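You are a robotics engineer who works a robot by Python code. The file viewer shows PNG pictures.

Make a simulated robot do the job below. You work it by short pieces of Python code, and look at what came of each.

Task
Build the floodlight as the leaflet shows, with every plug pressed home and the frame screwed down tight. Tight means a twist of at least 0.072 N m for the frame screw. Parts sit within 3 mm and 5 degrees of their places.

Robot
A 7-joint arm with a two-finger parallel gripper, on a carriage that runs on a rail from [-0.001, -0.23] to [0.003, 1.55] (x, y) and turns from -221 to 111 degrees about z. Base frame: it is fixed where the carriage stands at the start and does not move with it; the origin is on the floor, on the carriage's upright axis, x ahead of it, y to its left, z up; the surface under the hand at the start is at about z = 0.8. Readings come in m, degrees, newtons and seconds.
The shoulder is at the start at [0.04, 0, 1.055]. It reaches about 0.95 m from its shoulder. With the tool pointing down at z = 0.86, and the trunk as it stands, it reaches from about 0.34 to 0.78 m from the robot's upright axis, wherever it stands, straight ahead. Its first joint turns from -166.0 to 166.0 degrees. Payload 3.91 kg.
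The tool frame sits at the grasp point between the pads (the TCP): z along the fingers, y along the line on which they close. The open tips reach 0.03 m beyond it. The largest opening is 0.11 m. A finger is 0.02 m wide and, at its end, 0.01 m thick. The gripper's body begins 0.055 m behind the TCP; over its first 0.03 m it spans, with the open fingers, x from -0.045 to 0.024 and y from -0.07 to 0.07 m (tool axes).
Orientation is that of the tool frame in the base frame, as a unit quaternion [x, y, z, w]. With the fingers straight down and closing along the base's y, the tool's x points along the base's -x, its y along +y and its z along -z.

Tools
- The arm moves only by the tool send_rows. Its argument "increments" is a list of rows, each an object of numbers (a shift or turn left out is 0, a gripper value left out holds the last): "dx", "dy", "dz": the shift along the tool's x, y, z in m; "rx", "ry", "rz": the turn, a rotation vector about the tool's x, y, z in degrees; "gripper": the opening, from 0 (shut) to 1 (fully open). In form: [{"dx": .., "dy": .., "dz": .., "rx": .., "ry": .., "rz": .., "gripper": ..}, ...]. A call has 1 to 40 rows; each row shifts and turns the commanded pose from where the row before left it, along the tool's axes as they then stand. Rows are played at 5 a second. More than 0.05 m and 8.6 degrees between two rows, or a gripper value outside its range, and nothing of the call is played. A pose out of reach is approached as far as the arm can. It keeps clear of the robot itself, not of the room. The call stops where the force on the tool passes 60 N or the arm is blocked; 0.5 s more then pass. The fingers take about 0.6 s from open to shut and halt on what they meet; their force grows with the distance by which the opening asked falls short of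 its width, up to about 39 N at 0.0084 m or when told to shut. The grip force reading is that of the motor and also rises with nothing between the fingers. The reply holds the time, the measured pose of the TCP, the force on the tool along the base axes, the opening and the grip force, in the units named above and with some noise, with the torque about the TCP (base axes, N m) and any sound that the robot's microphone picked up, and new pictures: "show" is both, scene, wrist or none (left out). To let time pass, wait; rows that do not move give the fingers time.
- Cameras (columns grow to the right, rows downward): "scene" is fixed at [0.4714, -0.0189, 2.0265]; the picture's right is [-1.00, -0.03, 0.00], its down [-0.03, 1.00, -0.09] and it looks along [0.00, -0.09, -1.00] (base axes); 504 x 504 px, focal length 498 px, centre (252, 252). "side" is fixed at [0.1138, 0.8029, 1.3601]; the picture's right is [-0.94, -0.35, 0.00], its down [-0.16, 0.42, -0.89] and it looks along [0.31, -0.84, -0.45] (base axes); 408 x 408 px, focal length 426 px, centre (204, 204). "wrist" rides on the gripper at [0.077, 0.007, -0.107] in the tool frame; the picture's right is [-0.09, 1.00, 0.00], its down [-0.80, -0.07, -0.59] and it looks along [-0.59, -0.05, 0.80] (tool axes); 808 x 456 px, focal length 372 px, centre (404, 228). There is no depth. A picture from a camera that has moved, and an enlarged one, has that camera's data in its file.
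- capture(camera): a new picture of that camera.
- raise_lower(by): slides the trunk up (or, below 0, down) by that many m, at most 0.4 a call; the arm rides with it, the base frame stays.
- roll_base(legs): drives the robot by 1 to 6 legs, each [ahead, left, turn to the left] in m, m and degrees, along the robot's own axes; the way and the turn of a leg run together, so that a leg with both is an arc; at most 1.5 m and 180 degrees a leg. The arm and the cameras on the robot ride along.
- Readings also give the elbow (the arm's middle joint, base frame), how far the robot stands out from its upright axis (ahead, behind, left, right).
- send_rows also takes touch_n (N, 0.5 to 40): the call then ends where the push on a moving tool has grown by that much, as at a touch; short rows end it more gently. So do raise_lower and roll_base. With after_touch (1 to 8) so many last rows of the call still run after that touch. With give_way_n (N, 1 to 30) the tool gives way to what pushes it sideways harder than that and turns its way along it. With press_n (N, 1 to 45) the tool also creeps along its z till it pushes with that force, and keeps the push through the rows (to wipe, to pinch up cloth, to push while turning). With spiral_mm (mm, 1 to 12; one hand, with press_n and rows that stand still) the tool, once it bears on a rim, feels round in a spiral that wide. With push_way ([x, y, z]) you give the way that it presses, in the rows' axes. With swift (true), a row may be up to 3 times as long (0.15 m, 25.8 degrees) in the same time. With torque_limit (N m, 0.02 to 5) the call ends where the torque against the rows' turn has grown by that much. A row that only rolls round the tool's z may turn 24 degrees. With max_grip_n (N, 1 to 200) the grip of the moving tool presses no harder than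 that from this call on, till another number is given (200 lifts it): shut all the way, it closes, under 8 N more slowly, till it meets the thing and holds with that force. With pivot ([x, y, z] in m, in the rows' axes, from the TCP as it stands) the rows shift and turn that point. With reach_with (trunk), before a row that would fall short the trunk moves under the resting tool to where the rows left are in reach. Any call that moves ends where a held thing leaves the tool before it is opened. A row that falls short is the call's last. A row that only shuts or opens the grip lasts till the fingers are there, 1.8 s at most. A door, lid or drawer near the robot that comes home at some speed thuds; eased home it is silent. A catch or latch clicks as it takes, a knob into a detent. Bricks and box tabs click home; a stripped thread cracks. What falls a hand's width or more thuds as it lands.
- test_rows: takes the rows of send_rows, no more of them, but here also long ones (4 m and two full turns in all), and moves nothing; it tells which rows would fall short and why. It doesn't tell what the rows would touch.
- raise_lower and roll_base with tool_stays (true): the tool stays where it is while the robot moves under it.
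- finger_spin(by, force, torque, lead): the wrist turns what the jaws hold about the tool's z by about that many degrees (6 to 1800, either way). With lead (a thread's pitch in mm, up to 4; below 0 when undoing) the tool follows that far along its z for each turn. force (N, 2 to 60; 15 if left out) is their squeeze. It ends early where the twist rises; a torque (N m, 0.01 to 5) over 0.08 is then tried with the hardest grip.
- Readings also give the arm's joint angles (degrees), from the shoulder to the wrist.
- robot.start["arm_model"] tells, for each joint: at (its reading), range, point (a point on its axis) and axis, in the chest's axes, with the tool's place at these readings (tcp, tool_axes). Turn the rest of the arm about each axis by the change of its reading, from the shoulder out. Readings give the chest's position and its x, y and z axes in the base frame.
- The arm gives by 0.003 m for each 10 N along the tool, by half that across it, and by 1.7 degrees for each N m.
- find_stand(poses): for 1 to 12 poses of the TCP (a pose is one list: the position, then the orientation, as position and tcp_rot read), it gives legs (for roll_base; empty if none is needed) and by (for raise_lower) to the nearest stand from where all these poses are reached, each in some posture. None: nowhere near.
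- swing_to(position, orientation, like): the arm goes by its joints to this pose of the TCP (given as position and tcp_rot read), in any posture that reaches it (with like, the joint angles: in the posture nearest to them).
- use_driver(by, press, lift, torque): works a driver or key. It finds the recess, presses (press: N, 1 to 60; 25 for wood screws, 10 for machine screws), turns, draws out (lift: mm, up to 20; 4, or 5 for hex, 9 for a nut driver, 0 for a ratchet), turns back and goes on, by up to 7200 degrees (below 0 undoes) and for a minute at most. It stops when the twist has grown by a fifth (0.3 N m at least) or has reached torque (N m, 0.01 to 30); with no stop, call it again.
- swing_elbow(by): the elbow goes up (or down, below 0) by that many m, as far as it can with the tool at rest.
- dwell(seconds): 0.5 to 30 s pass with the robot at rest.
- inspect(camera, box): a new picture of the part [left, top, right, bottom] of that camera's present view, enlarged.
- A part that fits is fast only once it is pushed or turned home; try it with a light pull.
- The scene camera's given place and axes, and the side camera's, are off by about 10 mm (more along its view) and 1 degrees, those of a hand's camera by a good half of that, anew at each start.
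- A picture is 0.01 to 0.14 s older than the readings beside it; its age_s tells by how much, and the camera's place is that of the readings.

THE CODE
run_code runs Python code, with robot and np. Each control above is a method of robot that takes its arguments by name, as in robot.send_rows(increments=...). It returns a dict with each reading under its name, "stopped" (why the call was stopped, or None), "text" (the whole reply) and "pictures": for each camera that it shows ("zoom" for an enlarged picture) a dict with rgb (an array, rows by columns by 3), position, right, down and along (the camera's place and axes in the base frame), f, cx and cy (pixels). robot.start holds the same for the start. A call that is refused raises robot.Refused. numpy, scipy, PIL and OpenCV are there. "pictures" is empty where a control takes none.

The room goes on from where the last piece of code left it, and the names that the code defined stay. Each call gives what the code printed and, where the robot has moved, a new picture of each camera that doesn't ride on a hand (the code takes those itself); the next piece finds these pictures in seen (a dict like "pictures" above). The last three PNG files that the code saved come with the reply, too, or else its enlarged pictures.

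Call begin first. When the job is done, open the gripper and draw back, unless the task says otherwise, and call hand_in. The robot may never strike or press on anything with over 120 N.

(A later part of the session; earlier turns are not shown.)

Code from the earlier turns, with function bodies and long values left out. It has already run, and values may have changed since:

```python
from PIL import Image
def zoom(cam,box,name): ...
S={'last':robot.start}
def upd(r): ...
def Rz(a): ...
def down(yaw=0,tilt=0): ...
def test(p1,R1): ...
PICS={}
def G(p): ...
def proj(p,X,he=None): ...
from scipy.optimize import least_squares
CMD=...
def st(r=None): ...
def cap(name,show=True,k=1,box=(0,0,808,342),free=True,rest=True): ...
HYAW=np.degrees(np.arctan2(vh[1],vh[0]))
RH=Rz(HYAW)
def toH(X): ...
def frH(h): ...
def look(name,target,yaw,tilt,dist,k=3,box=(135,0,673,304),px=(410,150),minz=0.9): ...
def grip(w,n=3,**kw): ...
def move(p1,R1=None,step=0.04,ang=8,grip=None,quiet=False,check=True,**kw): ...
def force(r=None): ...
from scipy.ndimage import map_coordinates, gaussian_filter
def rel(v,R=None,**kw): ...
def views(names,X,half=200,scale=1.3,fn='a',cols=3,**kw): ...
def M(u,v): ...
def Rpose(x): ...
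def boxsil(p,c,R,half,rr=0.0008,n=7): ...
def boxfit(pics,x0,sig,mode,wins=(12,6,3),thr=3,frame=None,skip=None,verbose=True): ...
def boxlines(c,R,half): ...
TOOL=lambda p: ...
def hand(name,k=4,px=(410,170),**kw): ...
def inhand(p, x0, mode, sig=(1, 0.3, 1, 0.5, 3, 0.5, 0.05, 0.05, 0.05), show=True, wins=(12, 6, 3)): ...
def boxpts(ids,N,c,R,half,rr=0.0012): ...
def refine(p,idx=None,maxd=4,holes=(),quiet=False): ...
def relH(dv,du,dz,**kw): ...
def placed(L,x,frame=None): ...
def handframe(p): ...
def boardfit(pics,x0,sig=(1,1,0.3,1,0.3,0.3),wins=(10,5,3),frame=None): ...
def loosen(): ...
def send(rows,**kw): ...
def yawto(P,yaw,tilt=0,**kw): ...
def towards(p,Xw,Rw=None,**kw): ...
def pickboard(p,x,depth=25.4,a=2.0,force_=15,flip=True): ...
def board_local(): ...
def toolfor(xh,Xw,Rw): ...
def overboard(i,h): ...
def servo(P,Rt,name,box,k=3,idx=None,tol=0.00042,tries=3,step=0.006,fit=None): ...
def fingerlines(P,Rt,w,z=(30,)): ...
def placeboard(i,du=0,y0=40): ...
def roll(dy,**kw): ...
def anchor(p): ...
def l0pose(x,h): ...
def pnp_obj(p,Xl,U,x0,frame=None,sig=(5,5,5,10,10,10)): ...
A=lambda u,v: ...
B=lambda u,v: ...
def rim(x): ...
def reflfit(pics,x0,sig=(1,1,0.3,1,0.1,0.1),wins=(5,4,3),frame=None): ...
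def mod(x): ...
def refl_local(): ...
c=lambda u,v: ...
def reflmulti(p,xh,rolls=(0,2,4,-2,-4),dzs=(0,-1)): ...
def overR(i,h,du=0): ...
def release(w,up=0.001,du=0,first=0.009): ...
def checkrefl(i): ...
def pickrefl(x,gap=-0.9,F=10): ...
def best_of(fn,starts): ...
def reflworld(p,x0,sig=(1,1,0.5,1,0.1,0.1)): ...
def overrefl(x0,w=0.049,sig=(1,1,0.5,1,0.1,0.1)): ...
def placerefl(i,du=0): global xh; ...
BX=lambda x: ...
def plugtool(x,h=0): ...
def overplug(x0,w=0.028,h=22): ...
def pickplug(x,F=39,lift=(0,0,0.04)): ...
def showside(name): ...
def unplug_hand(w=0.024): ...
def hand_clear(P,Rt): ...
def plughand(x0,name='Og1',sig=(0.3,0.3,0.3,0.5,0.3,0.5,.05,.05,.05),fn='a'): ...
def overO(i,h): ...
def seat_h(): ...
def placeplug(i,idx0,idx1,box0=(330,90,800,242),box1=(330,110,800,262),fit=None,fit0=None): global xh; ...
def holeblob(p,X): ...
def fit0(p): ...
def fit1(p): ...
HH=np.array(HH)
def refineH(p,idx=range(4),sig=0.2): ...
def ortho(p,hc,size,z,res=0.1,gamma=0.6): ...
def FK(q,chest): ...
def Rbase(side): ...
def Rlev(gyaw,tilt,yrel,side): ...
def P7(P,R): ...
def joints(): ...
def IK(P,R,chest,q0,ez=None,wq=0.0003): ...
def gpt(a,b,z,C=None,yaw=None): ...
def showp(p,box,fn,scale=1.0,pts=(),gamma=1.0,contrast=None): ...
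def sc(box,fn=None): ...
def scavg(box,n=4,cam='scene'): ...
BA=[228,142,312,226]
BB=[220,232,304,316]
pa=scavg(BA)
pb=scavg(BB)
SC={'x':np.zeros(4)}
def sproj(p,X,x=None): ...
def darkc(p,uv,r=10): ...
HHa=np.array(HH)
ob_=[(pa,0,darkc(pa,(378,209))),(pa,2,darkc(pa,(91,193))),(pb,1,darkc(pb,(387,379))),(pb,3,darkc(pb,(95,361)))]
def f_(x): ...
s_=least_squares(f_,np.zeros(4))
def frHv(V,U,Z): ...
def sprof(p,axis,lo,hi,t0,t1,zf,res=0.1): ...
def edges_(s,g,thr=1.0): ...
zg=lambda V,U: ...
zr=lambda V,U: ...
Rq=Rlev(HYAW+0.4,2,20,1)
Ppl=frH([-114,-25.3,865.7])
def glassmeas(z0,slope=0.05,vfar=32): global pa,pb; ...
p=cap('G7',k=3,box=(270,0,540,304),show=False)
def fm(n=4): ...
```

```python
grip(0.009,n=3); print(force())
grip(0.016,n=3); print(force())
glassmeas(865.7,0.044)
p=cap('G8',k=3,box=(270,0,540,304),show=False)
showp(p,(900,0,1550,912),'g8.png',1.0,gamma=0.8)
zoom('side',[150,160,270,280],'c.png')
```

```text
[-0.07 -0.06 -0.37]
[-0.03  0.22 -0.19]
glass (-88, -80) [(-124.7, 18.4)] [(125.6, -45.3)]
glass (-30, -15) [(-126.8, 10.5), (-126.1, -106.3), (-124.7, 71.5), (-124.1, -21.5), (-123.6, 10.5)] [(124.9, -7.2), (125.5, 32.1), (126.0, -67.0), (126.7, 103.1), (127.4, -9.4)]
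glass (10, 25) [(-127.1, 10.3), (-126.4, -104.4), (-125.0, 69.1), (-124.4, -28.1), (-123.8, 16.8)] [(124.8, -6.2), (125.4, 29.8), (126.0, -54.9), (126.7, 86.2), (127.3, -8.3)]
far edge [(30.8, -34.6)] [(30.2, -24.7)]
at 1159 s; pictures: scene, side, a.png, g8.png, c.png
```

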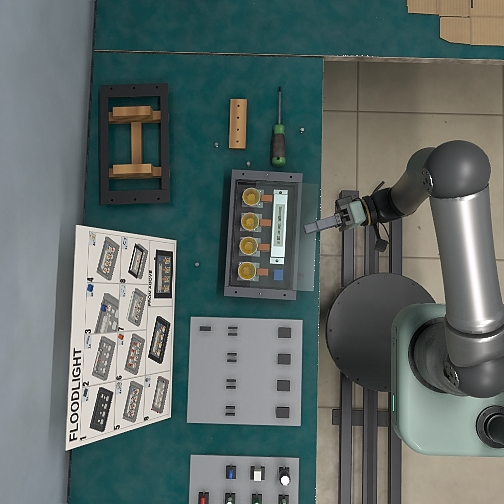

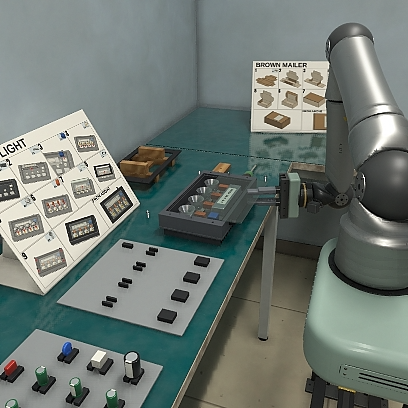

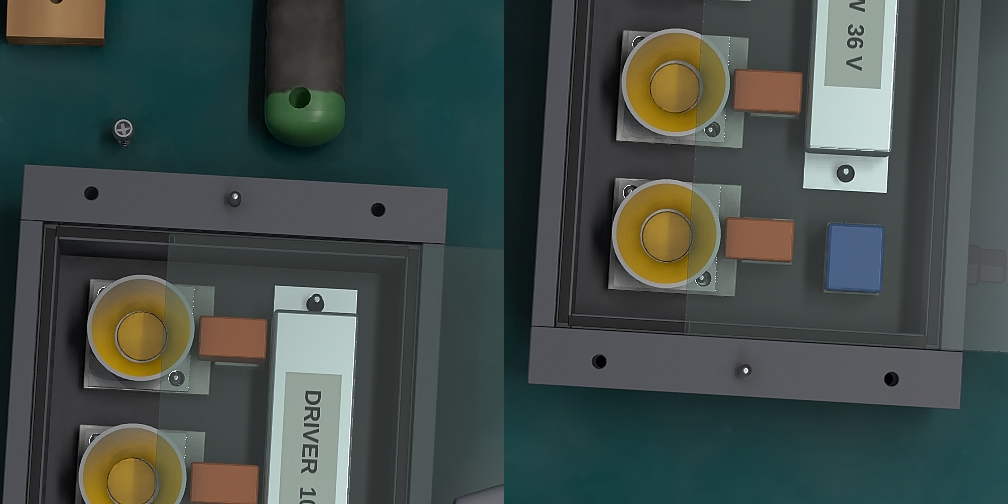

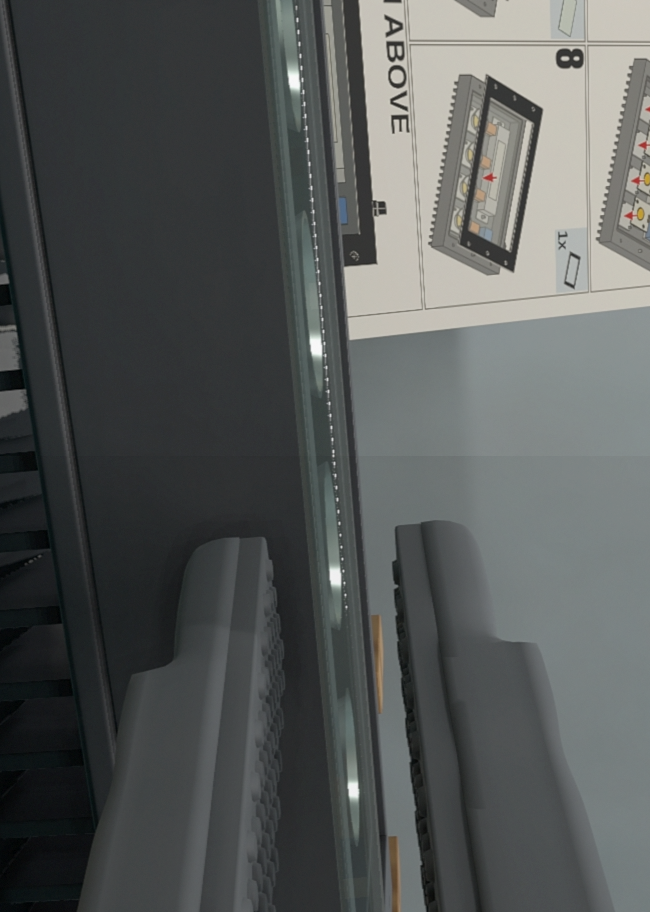

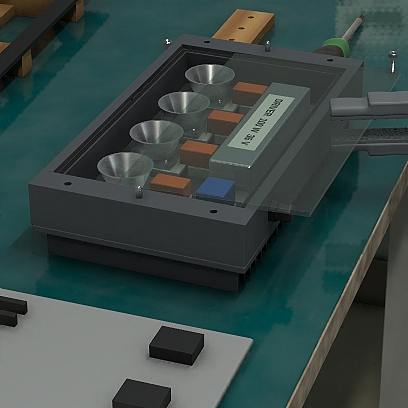

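```python
grip(0.022,n=2)
Pb=CMD['p']-0.045*Rq[:,2]
move(Pb,Rq,step=0.005,touch_n=3); r=joints()
move(Pb+[0,0,0.14],Rq,step=0.02); r=joints()
Pn=np.array([0.40,-0.22,1.06])
t=test(Pn,Rq)
move(Pn,Rq,step=0.02); r=joints()
t=test(np.array([0.36,-0.2,1.02]),down(HYAW))
```

```text
t 1162.2 p [ 0.2805 -0.1975  0.8659] d_cmd [ 0.1  0.4 -0.5] ypr [-71.8   0.7  87.8] F [0.2, 0.0, 1.0] M [0.02, -0.03, 0.01] w 0.0216 ff 0.1 stop None
q [74.5, 57.7, -8.5, 125.1, 82.6, 94.7, -92.7] elbow [0.1258, -0.2317, 1.2308] wrist [ 0.086 -0.263  0.873] base [-0.0027, 0.0979, 0.2] chest [0.0004, 0.0975, 1.0596]
t 1164.4 p [ 0.2787 -0.1983  1.0063] d_cmd [-1.5 -0.3 -0.2] ypr [-71.8   0.9  87.8] F [0.2, 0.1, 0.4] M [0.01, 0.0, -0.01] w 0.0216 ff 0.0 stop None
q [73.5, 34.3, -10.6, 132.7, 80.7, 96.1, -77.1] elbow [0.1029, -0.1398, 1.3537] wrist [ 0.084 -0.264  1.013] base [-0.0027, 0.0979, 0.2] chest [0.0004, 0.0975, 1.0596]
every row is in reach
t 1166.6 p [ 0.4    -0.2205  1.06  ] d_cmd [-0.  -0.4  0. ] ypr [-71.7   0.8  87.8] F [-0.1, -0.9, -0.5] M [0.01, 0.01, -0.02] w 0.0216 ff 0.0 stop None
q [63.4, 29.9, -3.8, 123.5, 94.5, 87.5, -62.5] elbow [0.1368, -0.1028, 1.3697] wrist [ 0.206 -0.286  1.066] base [-0.0027, 0.0979, 0.2] chest [0.0005, 0.0975, 1.0596]
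every row is in reach
at 1167 s; pictures: scene, side
```

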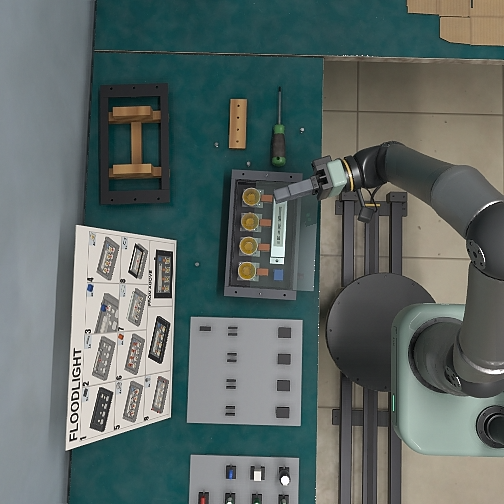

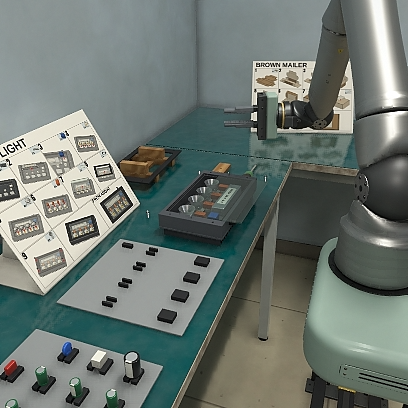

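```python
Rd=down(HYAW); S['yaw']=HYAW
move(np.array([0.36,-0.2,1.02]),Rd,step=0.03,ang=6); r=joints()
grip(0.11,n=3)
move(frH([-135,0,930]),Rd,step=0.02); r=joints()
move(frH([-135,0,893.0]),Rd,step=0.005,touch_n=3); r=joints()
p=cap('G9',k=2,box=(0,0,808,456),show=False)
showp(p,(0,0,1616,912),'g9.png',0.8,gamma=0.8)
zoom('side',[170,150,290,270],'c.png')
```

```text
t 1171.1 p [ 0.3599 -0.2007  1.0198] d_cmd [-0.1 -0.6 -0.2] ypr [-1.9 -0.1 -0.1] F [0.2, 0.7, -0.5] M [0.02, 0.03, 0.0] w 0.0216 ff 0.0 stop None
q [30.0, 15.0, -15.1, 113.9, 5.0, 51.5, -45.6] elbow [0.1504, 0.0242, 1.4178] wrist [ 0.36  -0.202  1.224] base [-0.0027, 0.0979, 0.2] chest [0.0004, 0.0975, 1.0596]
t 1174.5 p [ 0.3031 -0.1586  0.9302] d_cmd [-0.4 -0.5  0.2] ypr [-1.9 -0.1  0. ] F [-0.7, -0.3, 0.1] M [0.01, -0.03, -0.01] w 0.11 ff 0.1 stop None
q [31.5, 16.2, -14.3, 131.2, 7.3, 33.1, -49.2] elbow [0.1558, 0.0176, 1.418] wrist [ 0.303 -0.16   1.134] base [-0.0027, 0.0979, 0.2] chest [0.0004, 0.0975, 1.0596]
t 1176.8 p [ 0.3037 -0.1576  0.8911] d_cmd [ 0.2  0.4 -1.7] ypr [-2.1 -0.1 -0.1] F [0.5, -0.1, 0.2] M [0.02, -0.03, -0.01] w 0.11 ff 0.0 stop None
q [33.2, 21.5, -12.3, 132.3, 10.0, 26.9, -51.5] elbow [0.1794, -0.002, 1.3999] wrist [ 0.304 -0.159  1.096] base [-0.0027, 0.0979, 0.2] chest [0.0005, 0.0975, 1.0596]
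at 1178 s; pictures: scene, side, g9.png, c.png
```

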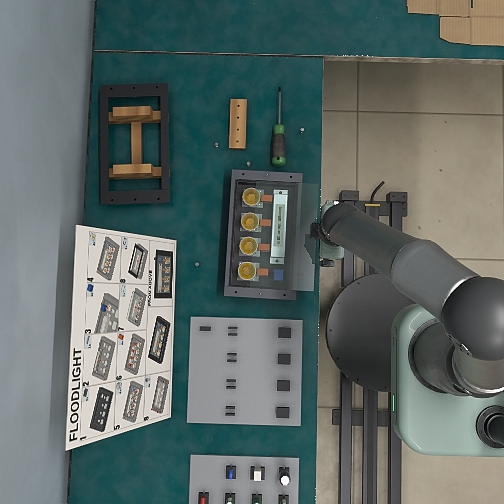

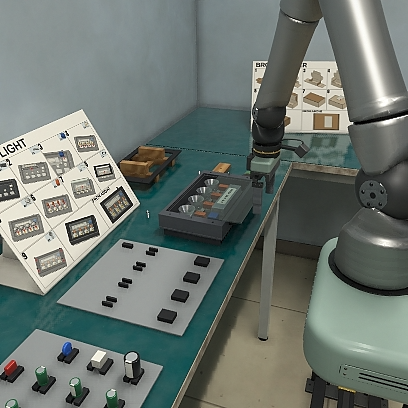

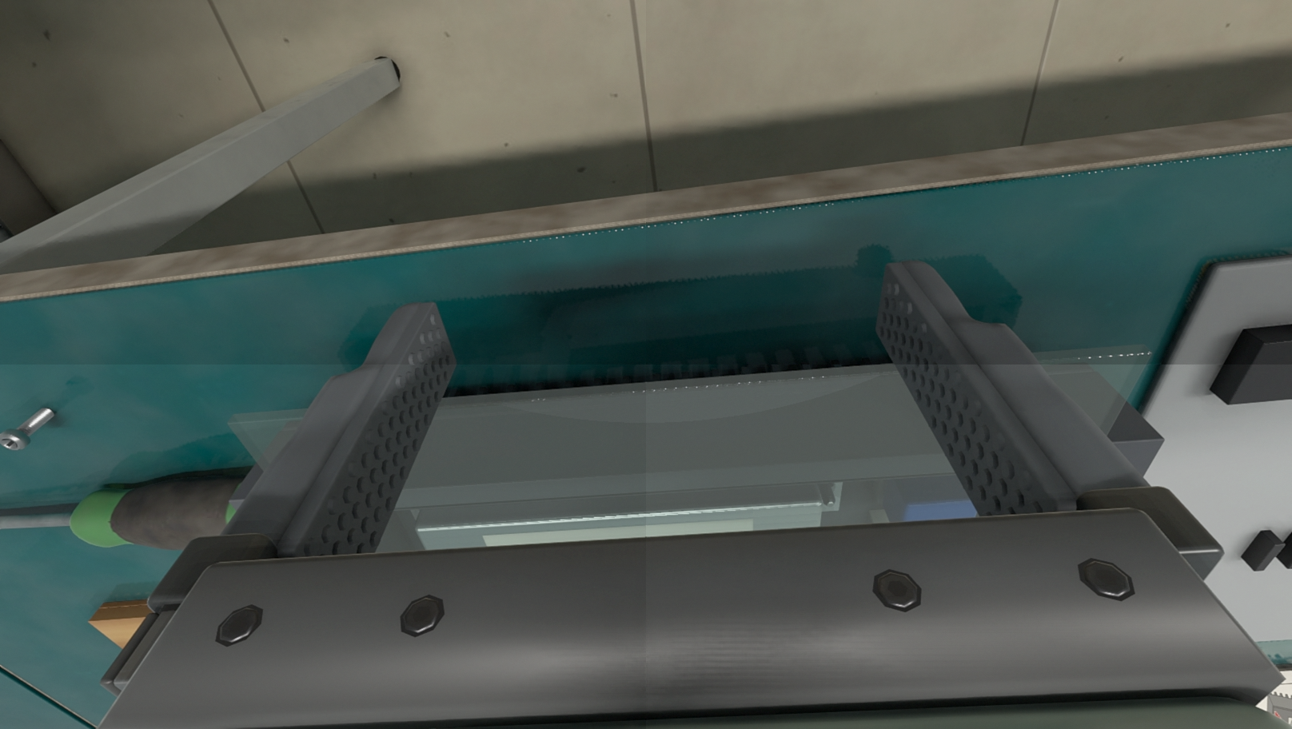

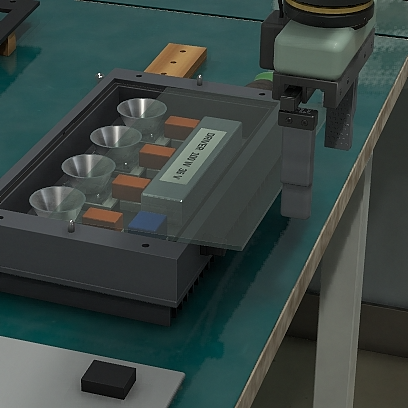

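```python
F0=fm()[0]
def pushto(vs,z=893.0,fmax=5.5,step=0.002):
    for v_ in vs:
        move(frH([v_,0,z]),Rd,step=step,quiet=True)
        F,Mm,r=fm(3)
        print(v_,(RH.T@(F-F0)).round(1),Mm,toH(r['position']).round(1),[l for l in r['text'].split('\n') if 'heard' in l])
        if np.linalg.norm(F-F0)>fmax: print('stop'); return False
    return True
pushto([-128,-126,-124,-122,-118,-114,-110,-105,-100,-95,-91])
pa=scavg(BA); pb=scavg(BB)
Image.fromarray(np.hstack([pa['rgb'],pb['rgb']]).astype(np.uint8)).save('a.png')
zoom('side',[150,150,270,270],'c.png')
```

```text
-128 [ 0.3 -0.1  0.1] [-0.02  0.03  0.03] [-128.9   -1.5  893.6] []
-126 [ 0.  -0.2 -0.5] [-0.03  0.05 -0.02] [-126.9   -0.4  893.3] []
-124 [0.1 0.1 0. ] [-0.02  0.    0.02] [-124.9    0.   892.9] []
-122 [0.1 0.1 0.1] [-0.03  0.04  0.04] [-122.2    0.1  893.9] []
-118 [-0.3  0.1 -0.1] [0.   0.01 0.01] [-117.6   -0.2  893.6] []
-114 [-0.4 -0.  -0.7] [-0.03  0.01 -0.01] [-112.5    0.2  892.3] []
-110 [-0.5  0.1  0.3] [-0.03  0.02  0.  ] [-111.1   -0.2  893.1] []
-105 [0.  0.3 0.1] [-0.01  0.03 -0.01] [-104.3    0.6  893.1] []
-100 [-0.3 -0.3 -0.1] [0.02 0.   0.01] [-99.7   0.  893.8] []
-95 [ 0.6 -0.  -0. ] [ 0.01 -0.01  0.03] [-94.6  -0.5 892.3] []
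-91 [-0.5  0.2 -0. ] [0.02 0.05 0.02] [-90.7   0.1 893.1] []
at 1195 s; pictures: scene, side, a.png, c.png
```

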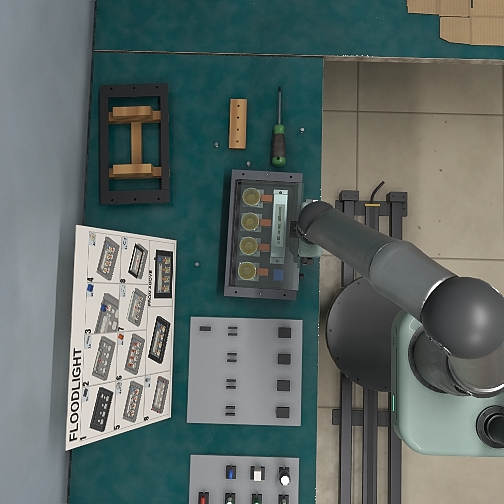

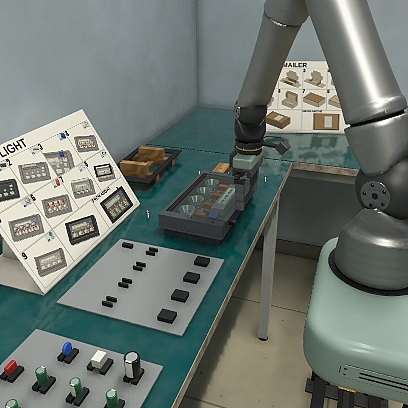

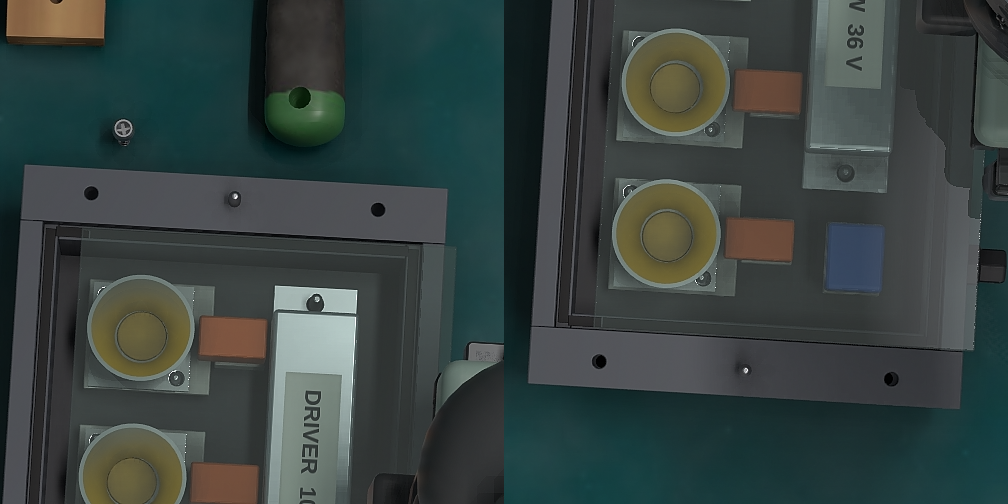

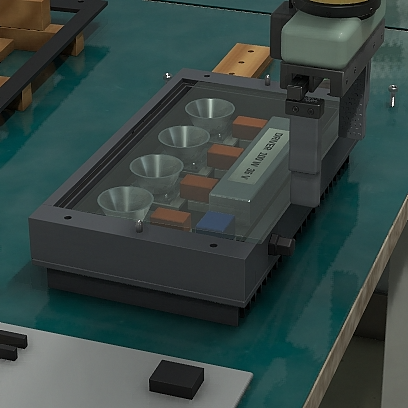

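```python
zt=lambda V,U: 861.7+2+0*V
print('near',edges_(*sprof(pa,'v',-86,-76,-122,-112,lambda V,U:865+0*V),5),edges_(*sprof(pb,'v',-86,-76,112,122,lambda V,U:865+0*V),5))
print('far',edges_(*sprof(pa,'v',60,82,-116,-106,lambda V,U:860+0*V),5),edges_(*sprof(pb,'v',60,82,108,116,lambda V,U:860+0*V),5))
ok=pushto([-89,-87.5,-86,-84.5,-83,-81.5,-80],fmax=4,step=0.001)
pa=scavg(BA); pb=scavg(BB)
print('far',edges_(*sprof(pa,'v',68,82,-116,-106,lambda V,U:860+0*V),5),edges_(*sprof(pb,'v',68,82,108,116,lambda V,U:860+0*V),5))
Image.fromarray(np.hstack([pa['rgb'],pb['rgb']]).astype(np.uint8)).save('a.png')
zoom('side',[160,160,250,250],'c.png')
```

```text
near [(-81.3, 19.3), (-76.6, 25.5)] [(-80.7, 73.9), (-79.8, -6.2), (-76.5, 13.6)]
far [(64.1, 6.2), (64.9, -37.5), (72.6, -11.7), (73.1, 5.3), (74.2, 70.4), (75.0, -70.0), (75.7, 6.8), (78.4, -9.9), (79.0, 60.5), (79.6, -73.6), (80.3, 80.1)] [(60.4, -17.0), (64.3, 9.8), (65.0, -24.4), (72.6, -39.2), (74.1, 91.2), (74.9, -81.6), (75.7, 7.6), (78.4, -16.8), (79.0, 67.3), (79.6, -84.2), (80.3, 107.1), (81.0, -14.7)]
-89 [-0.3 -0.1  0.2] [-0.03  0.01 -0.02] [-88.6  -1.  894.1] []
-87.5 [-0.4  0.1  0.3] [ 0.03  0.02 -0.02] [-86.9   0.5 894. ] []
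-86 [-0.3  0.3 -0.4] [-0.02  0.02  0.02] [-86.2  -0.6 893.9] []
-84.5 [-0.4  0.2  0. ] [ 0.02  0.   -0.01] [-84.8  -0.6 894.3] []
-83 [-0.7 -0.1  0. ] [-0.02  0.03  0.01] [-83.8  -0.2 893.9] []
-81.5 [-0.3  0.1 -0. ] [ 0.01  0.   -0.01] [-81.2  -0.4 893.7] []
-80 [-0.5  0.2  0.5] [-0.01  0.04  0.02] [-80.1  -0.9 893. ] []
far [(72.6, -6.8), (74.3, 31.5), (75.0, -43.1), (75.6, 16.1), (76.1, -36.7), (78.4, -9.8), (79.0, 60.7), (79.6, -73.4), (80.4, 79.9)] [(72.6, -18.7), (74.2, 45.5), (74.9, -52.4), (75.7, 16.8), (76.3, -30.6), (78.4, -17.2), (79.0, 67.3), (79.6, -82.9), (80.3, 107.0), (81.0, -14.8)]
at 1204 s; pictures: scene, side, a.png, c.png
```

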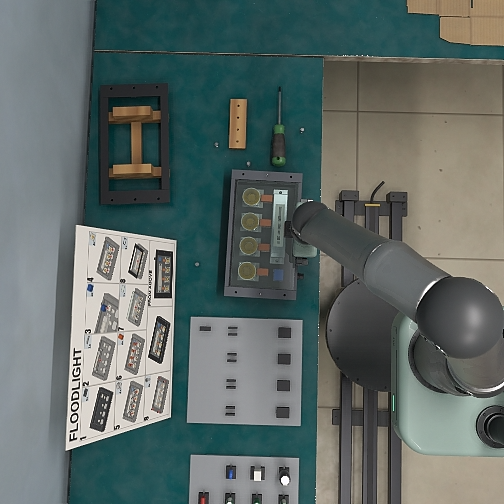

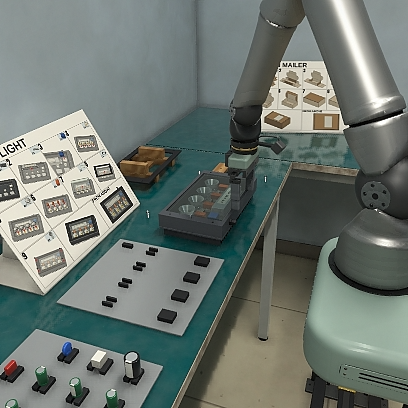

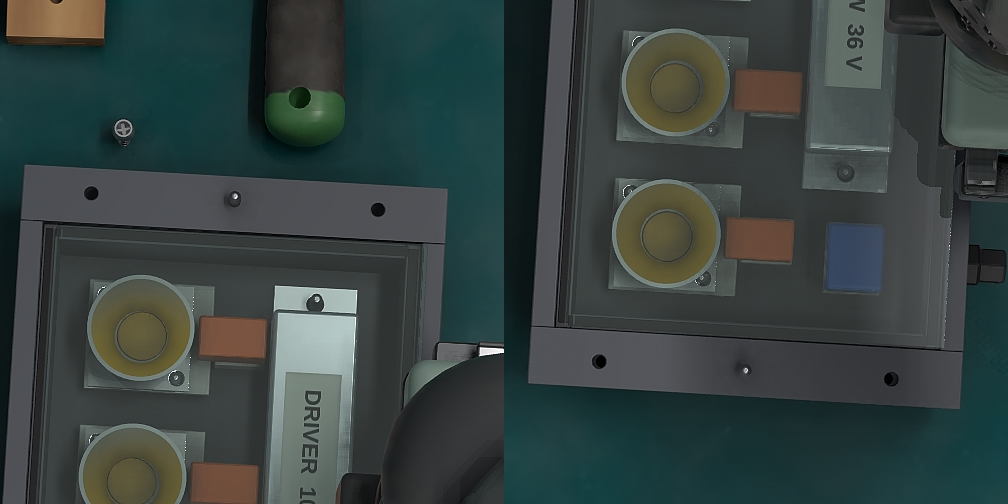

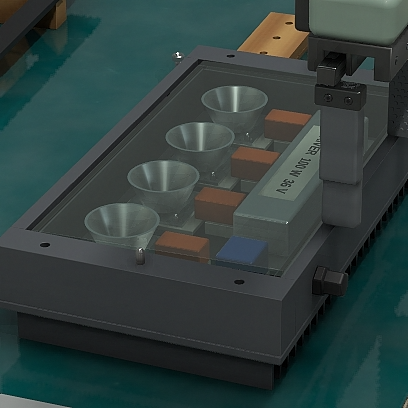

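```python
ok=pushto([-79,-78.2,-77.4],fmax=4,step=0.001)
zoom('side',[175,170,245,240],'c.png')
move(frH([-80,0,896]),Rd,step=0.002)
move(frH([-135,0,960]),Rd,step=0.02)
pa=scavg(BA); pb=scavg(BB)
zz=lambda V,U:860+0*V
print('far',edges_(*sprof(pa,'v',72,82,-116,-106,zz),5),edges_(*sprof(pb,'v',72,82,108,116,zz),5))
print('near',edges_(*sprof(pa,'v',-72,-60,-116,-106,zz),5),edges_(*sprof(pb,'v',-72,-60,108,116,zz),5))
Image.fromarray(np.hstack([pa['rgb'],pb['rgb']]).astype(np.uint8)).save('a.png')
zoom('side',[175,170,245,240],'d.png')
```

```text
-79 [-0.  -0.1 -0.2] [ 0.    0.04 -0.01] [-78.6  -0.6 892.7] []
-78.2 [-0.7  0.  -0.1] [-0.01  0.    0.  ] [-78.5  -0.3 892.7] []
-77.4 [0.1 0.2 0.3] [0.05 0.04 0.01] [-76.8   0.6 892. ] []
t 1208.7 p [ 0.3584 -0.1594  0.896 ] d_cmd [-0.1  0.6  0. ] ypr [-1.9 -0.1 -0.1] F [0.0, 0.1, 0.6] M [0.0, 0.0, 0.02] w 0.11 ff 0.1 stop None
t 1210.2 p [ 0.3042 -0.1589  0.9582] d_cmd [ 0.7 -0.8 -1.7] ypr [-1.9 -0.2 -0.1] F [-0.8, 0.1, 0.3] M [0.0, 0.01, -0.01] w 0.11 ff 0.2 stop None
far [(72.6, -7.1), (74.2, 30.2), (75.0, -40.8), (75.7, 5.0), (78.1, 12.0), (78.6, -25.9), (79.1, 30.4), (79.6, -64.1), (80.3, 82.9)] [(72.6, -18.6), (74.1, 42.0), (74.9, -47.7), (75.7, 5.1), (78.4, -10.2), (79.0, 45.8), (79.6, -88.4), (80.3, 111.5), (81.0, -15.5)]
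near [(-68.6, -98.2), (-67.8, 89.2), (-67.1, -31.9), (-66.4, 7.0), (-63.7, -6.5), (-63.1, 43.1), (-62.4, -34.4)] [(-69.4, 5.8), (-68.5, -68.1), (-67.6, 55.8), (-67.1, -21.8), (-66.4, 110.7), (-65.6, -9.5), (-62.9, 17.5), (-62.2, -6.7)]
at 1210 s; pictures: scene, side, c.png, a.png, d.png
```

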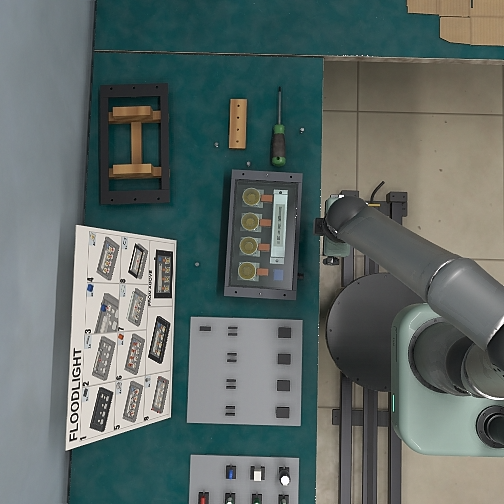

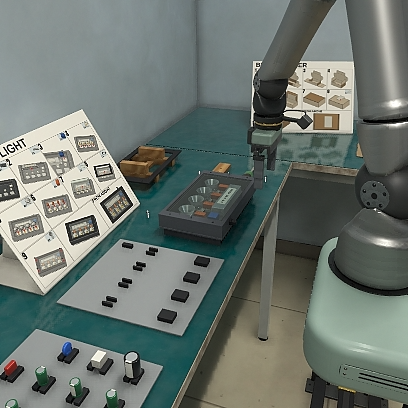

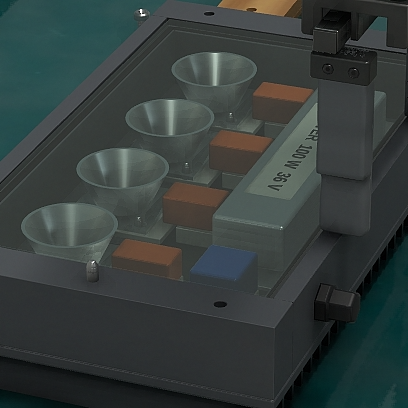

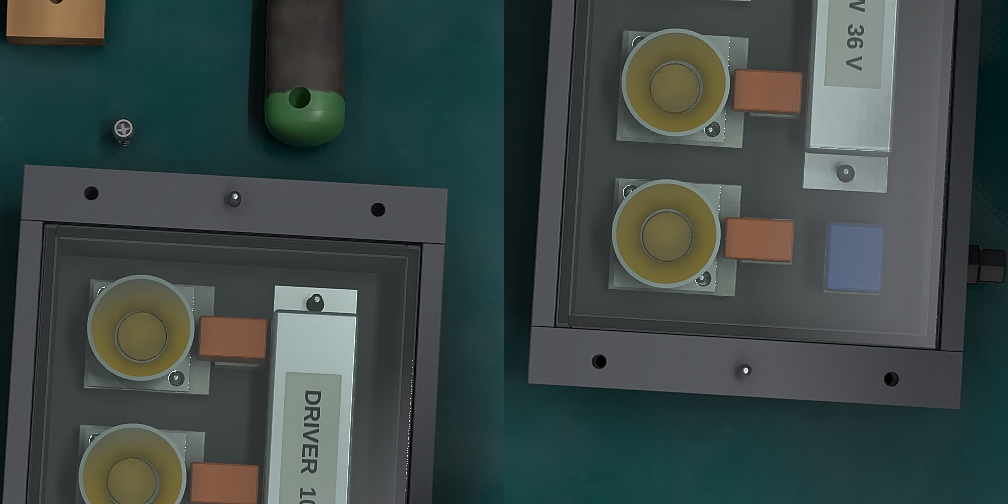

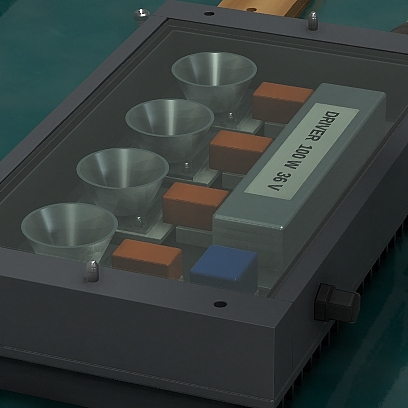

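```python
move(np.array([0.45,-0.0,1.08]),down(0),step=0.03); S['yaw']=0
roll(-0.30); st(); r=joints()
FC=np.array([0.763,-0.3812,0.8285])
look('F1',list(FC+[-0.02,0,0]),0,10,0.36,k=2,box=(0,0,808,456),px=(410,140))
showp(PICS['F1'],(0,0,1616,912),'f1.png',0.8,gamma=0.7)
zoom('scene',[92,76,176,160],'a.png'); zoom('scene',[92,130,176,214],'b.png')
```

```text
t 1212.4 p [ 0.4519 -0.0001  1.0819] d_cmd [ 1.8 -0.1  1.8] ypr [-0.3  0.1  0.2] F [-0.4, -0.7, 0.0] M [0.0, 0.0, -0.02] w 0.11 ff 0.1 stop None
None [-0.0001, -0.2034, -0.0] [0.4514, -0.3007, 1.0814] [-0.0014, -0.2019, 1.0616]
t 1214.5 p [ 0.4514 -0.3007  1.0814] d_cmd [0. 0. 0.] ypr [-0.2  0.1  0.3] F [-0.4, -0.5, 0.5] M [0.01, 0.01, 0.0] w 0.11 ff 0.0 stop None
q [9.8, 8.3, -4.4, 111.5, 1.1, 60.4, -14.4] elbow [0.1318, -0.2208, 1.4308] wrist [ 0.45  -0.303  1.286] base [-0.0001, -0.2036, -0.0] chest [-0.0014, -0.2023, 1.0616]
F1 [ 0.643 -0.377  1.045] [14.7, 34.9, -3.8, 78.0, 6.1, 57.9, -20.3]
at 1217 s; pictures: scene, side, f1.png, a.png, b.png
```

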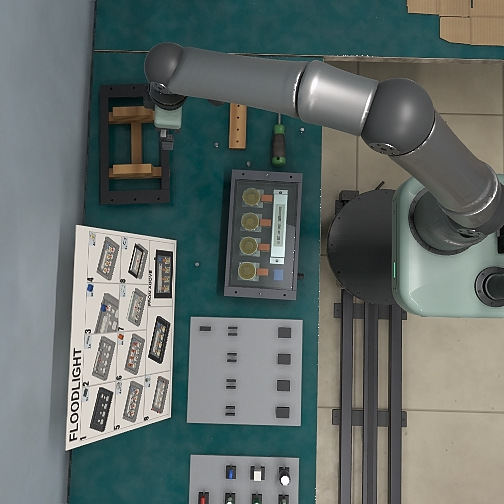

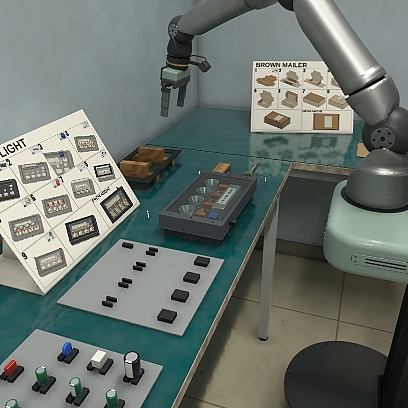

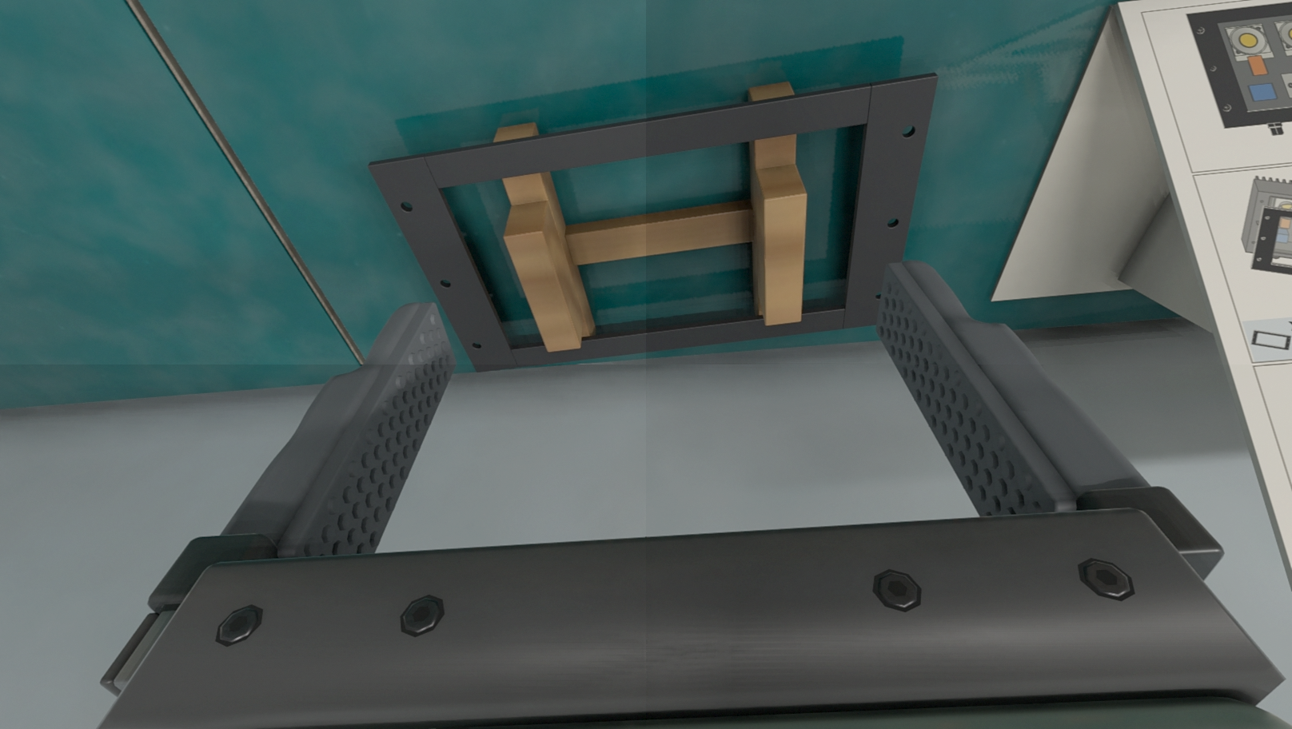

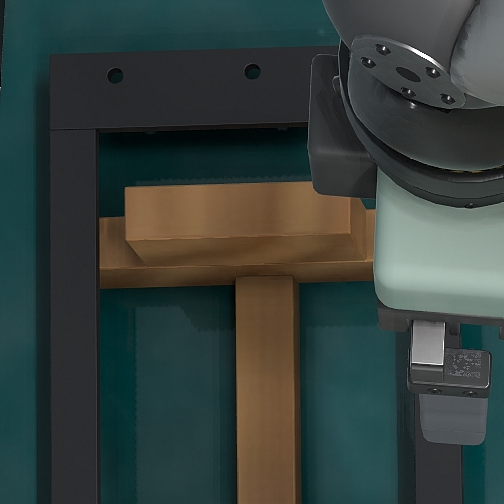

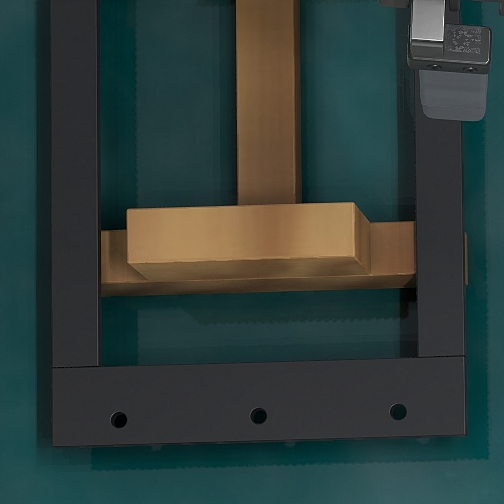

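```python
p=PICS['F1']
obsF=[((-56.15,-138.4),(406,206)),((0,-138.4),(445,284)),((56.15,-138.4),(476,345)),((-56.15,138.4),(908,131)),((0,138.4),(893,222)),((-83,-148.3),(369,163.5)),((-83,148.3),(937,72.5)),((-64,-116),(440,187)),((-64,116),(867,123))]
def fpt(x,a,b): return np.array(x[:3])+Rz(x[3])@np.array([a,b,0])/1000
def f_(x): return np.concatenate([np.ravel(proj(p,fpt(x,*ab)))-(np.array(uv)/0.8) for ab,uv in obsF])
s_=least_squares(f_,[0.763,-0.381,0.8285,2.9],x_scale=[.001,.001,.001,.2]); print(s_.x,s_.fun.round(1))
xF=s_.x
mk=[proj(p,fpt(xF,*ab)) for ab,uv in obsF]
showp(p,(420,60,1220,480),'f1.png',1.7,mk,gamma=0.6)
# scene camera, holes
pA=sc([92,76,176,160]); pB=sc([92,130,176,214])
for p_,uvs in ((pA,[(115,75),(252,71)]),(pB,[(119,419),(258,415),(398,411)])):
    for uv in uvs:
        c_=darkc(p_,uv)
        s2=least_squares(lambda y: sproj(p_,[y[0],y[1],0.8285])[0]-c_,[0.76,-0.38])
        print(c_.round(1),s2.x)
print([fpt(xF,a,b).round(4) for a,b in ((56.15,-138.4),(0,-138.4),(56.15,138.4),(0,138.4),(-56.15,138.4))])
```

```text
[ 0.7629 -0.3807  0.8274  3.0725] [ 1.1 -0.6  0.8 -2.   1.3 -0.7  0.4 -0.9 -0.4 -0.3 -1.9  1.5  1.4  2.3 -1.4  0.7 -1.1 -0.7]
[114.7  75.2] [ 0.825  -0.5172]
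[251.8  71. ] [ 0.7692 -0.5203]
[118.9 419.7] [ 0.8099 -0.2407]
[258.4 415.6] [ 0.7542 -0.2437]
[398.  411.6] [ 0.6984 -0.2467]
[array([ 0.8263, -0.5159,  0.8274]), array([ 0.7703, -0.5189,  0.8274]), array([ 0.8115, -0.2395,  0.8274]), array([ 0.7554, -0.2425,  0.8274]), array([ 0.6994, -0.2455,  0.8274])]
at 1217 s; pictures: f1.png
```

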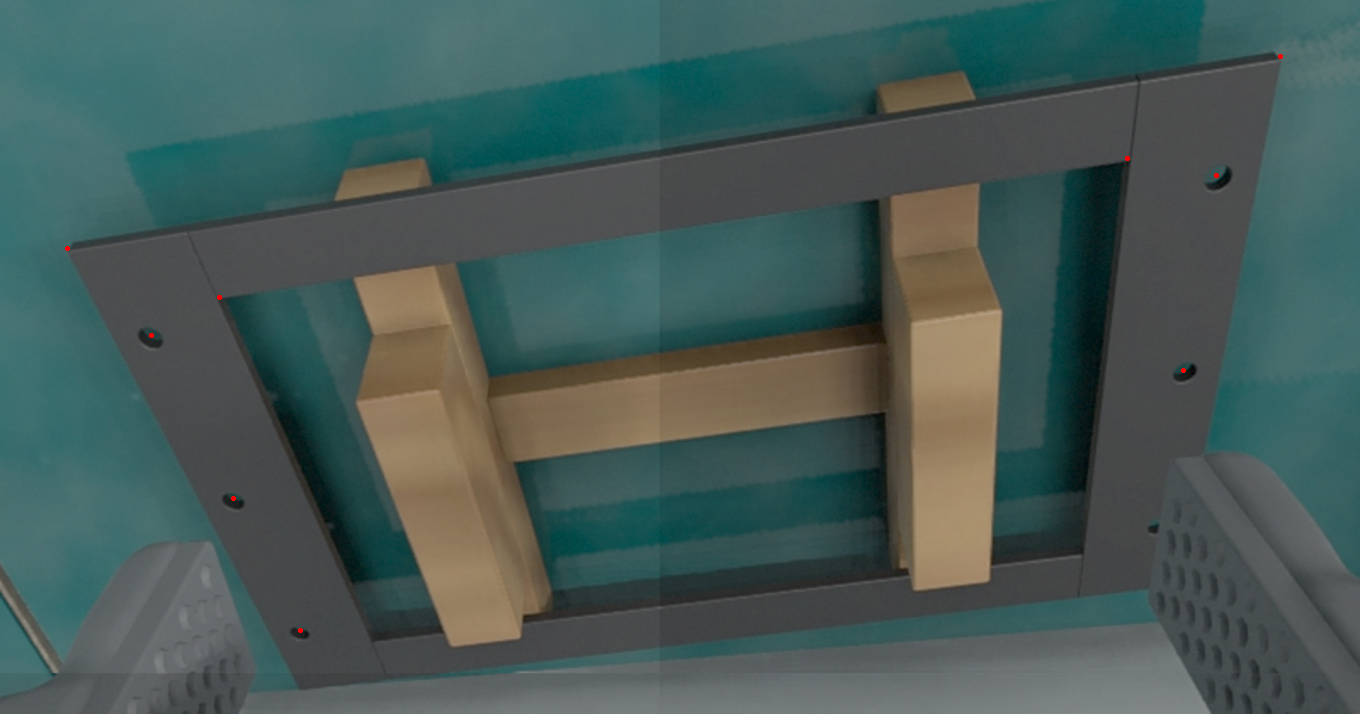

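```python
xF=np.array([0.7626,-0.3811,0.8283,3.07])
Pf=fpt(xF,-73.5,0); Pf[2]=0.8447
YF=xF[3]-90
move(np.array([0.66,-0.385,1.0]),down(0),step=0.03); S['yaw']=0
grip(0.036,n=3)
yawto(np.array([Pf[0],Pf[1],0.95]),YF); r=joints()
Rf=down(YF)
move(np.array([Pf[0],Pf[1],0.866]),Rf,step=0.01,touch_n=4)
p=cap('F2',k=2,box=(0,0,808,456),show=False)
mk=[proj(p,fpt(xF,a,b)) for a in (-83,-64,64,83) for b in (-60,-30,0,30,50)]
showp(p,(0,0,1616,912),'f2.png',0.8,mk,gamma=0.7)
```

```text
t 1218.0 p [ 0.6605 -0.386   1.0002] d_cmd [ 0.4 -0.8  0.2] ypr [-0.2  0.1 -0.1] F [0.3, -0.3, -0.1] M [-0.01, -0.03, 0.01] w 0.11 ff 0.0 stop None
t 1222.0 p [ 0.691  -0.3856  0.9499] d_cmd [ 1.5 -0.5 -0.1] ypr [-87.1   0.1  -0.1] F [-0.8, -0.3, -0.2] M [0.0, 0.0, -0.01] w 0.0359 ff 0.1 stop None
q [5.4, 55.0, -21.7, 59.0, 18.9, 69.1, 61.9] elbow [0.3683, -0.2468, 1.2514] wrist [ 0.689 -0.387  1.156] base [-0.0018, -0.2065, 0.2] chest [-0.0006, -0.2041, 1.0619]
t 1226.0 p [ 0.6893 -0.3867  0.8668] d_cmd [ 0.1 -1.4  0.7] ypr [-86.9  -0.2  -0. ] F [-0.5, 0.0, 0.0] M [-0.01, -0.02, 0.0] w 0.0359 ff 0.1 stop None
at 1226 s; pictures: scene, side, f2.png
```

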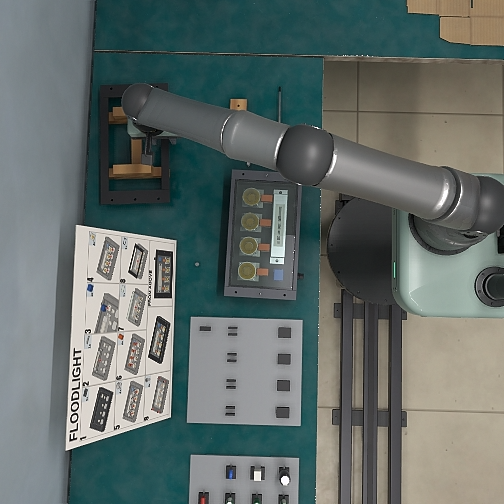

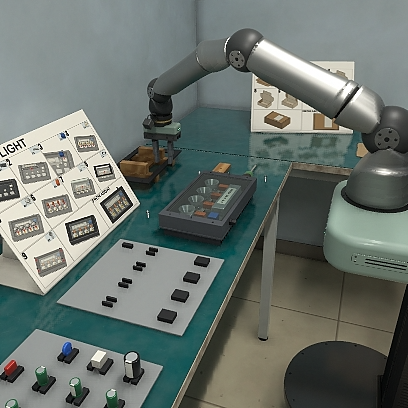

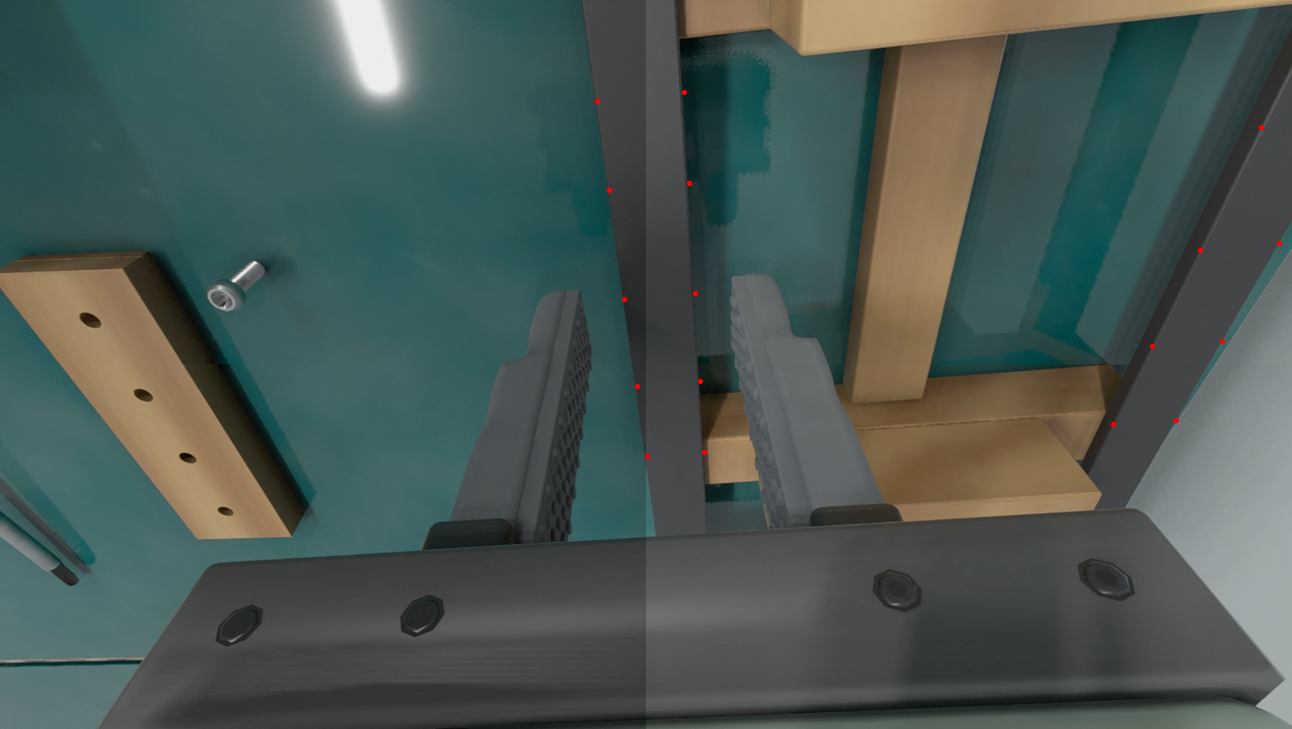

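```python
move(Pf,Rf,step=0.004,touch_n=4)
F0=fm()[0]
grip(0.023,n=2); grip(0.0,n=5); print(fm()[:2]); st()
for dz in (2,4,7):
    move(Pf+[0,0,dz/1000],Rf,step=0.001,quiet=True); F,Mm,r=fm(); print(dz,F,Mm,r['grip_width'])
p=cap('F3',k=2,box=(0,0,808,456),show=False)
xx=xF.copy(); xx[2]+=0.007
mk=[proj(p,fpt(xx,a,b)) for a in (-83,-64,64,83) for b in (-60,-30,0,30,50)]
showp(p,(0,0,1616,912),'f3.png',0.8,mk,gamma=0.7)
zoom('side',[115,130,195,210],'c.png')
```

```text
t 1228.2 p [ 0.6905 -0.3857  0.8444] d_cmd [ 1.2 -0.6 -0.3] ypr [-86.9  -0.2  -0. ] F [0.7, 0.3, -0.1] M [0.01, 0.0, -0.04] w 0.0359 ff 0.0 stop None
(array([-0.24,  0.1 ,  0.54]), array([0.21, 0.1 , 0.12]))
t 1232.6 p [ 0.6904 -0.3857  0.8446] d_cmd [ 1.1 -0.6 -0.1] ypr [-86.9  -0.2  -0. ] F [-0.24, 0.1, 0.54] M [0.21, 0.1, 0.12] w 0.0184 ff 38.7 stop None
2 [ 0.33 -0.07 -2.86] [ 0.02  0.16 -0.02] 0.0184
4 [-0.19  0.09 -2.15] [-0.01  0.2   0.  ] 0.0184
7 [-0.04  0.   -2.42] [-0.04  0.19  0.  ] 0.0184
at 1239 s; pictures: scene, side, f3.png, c.png
```

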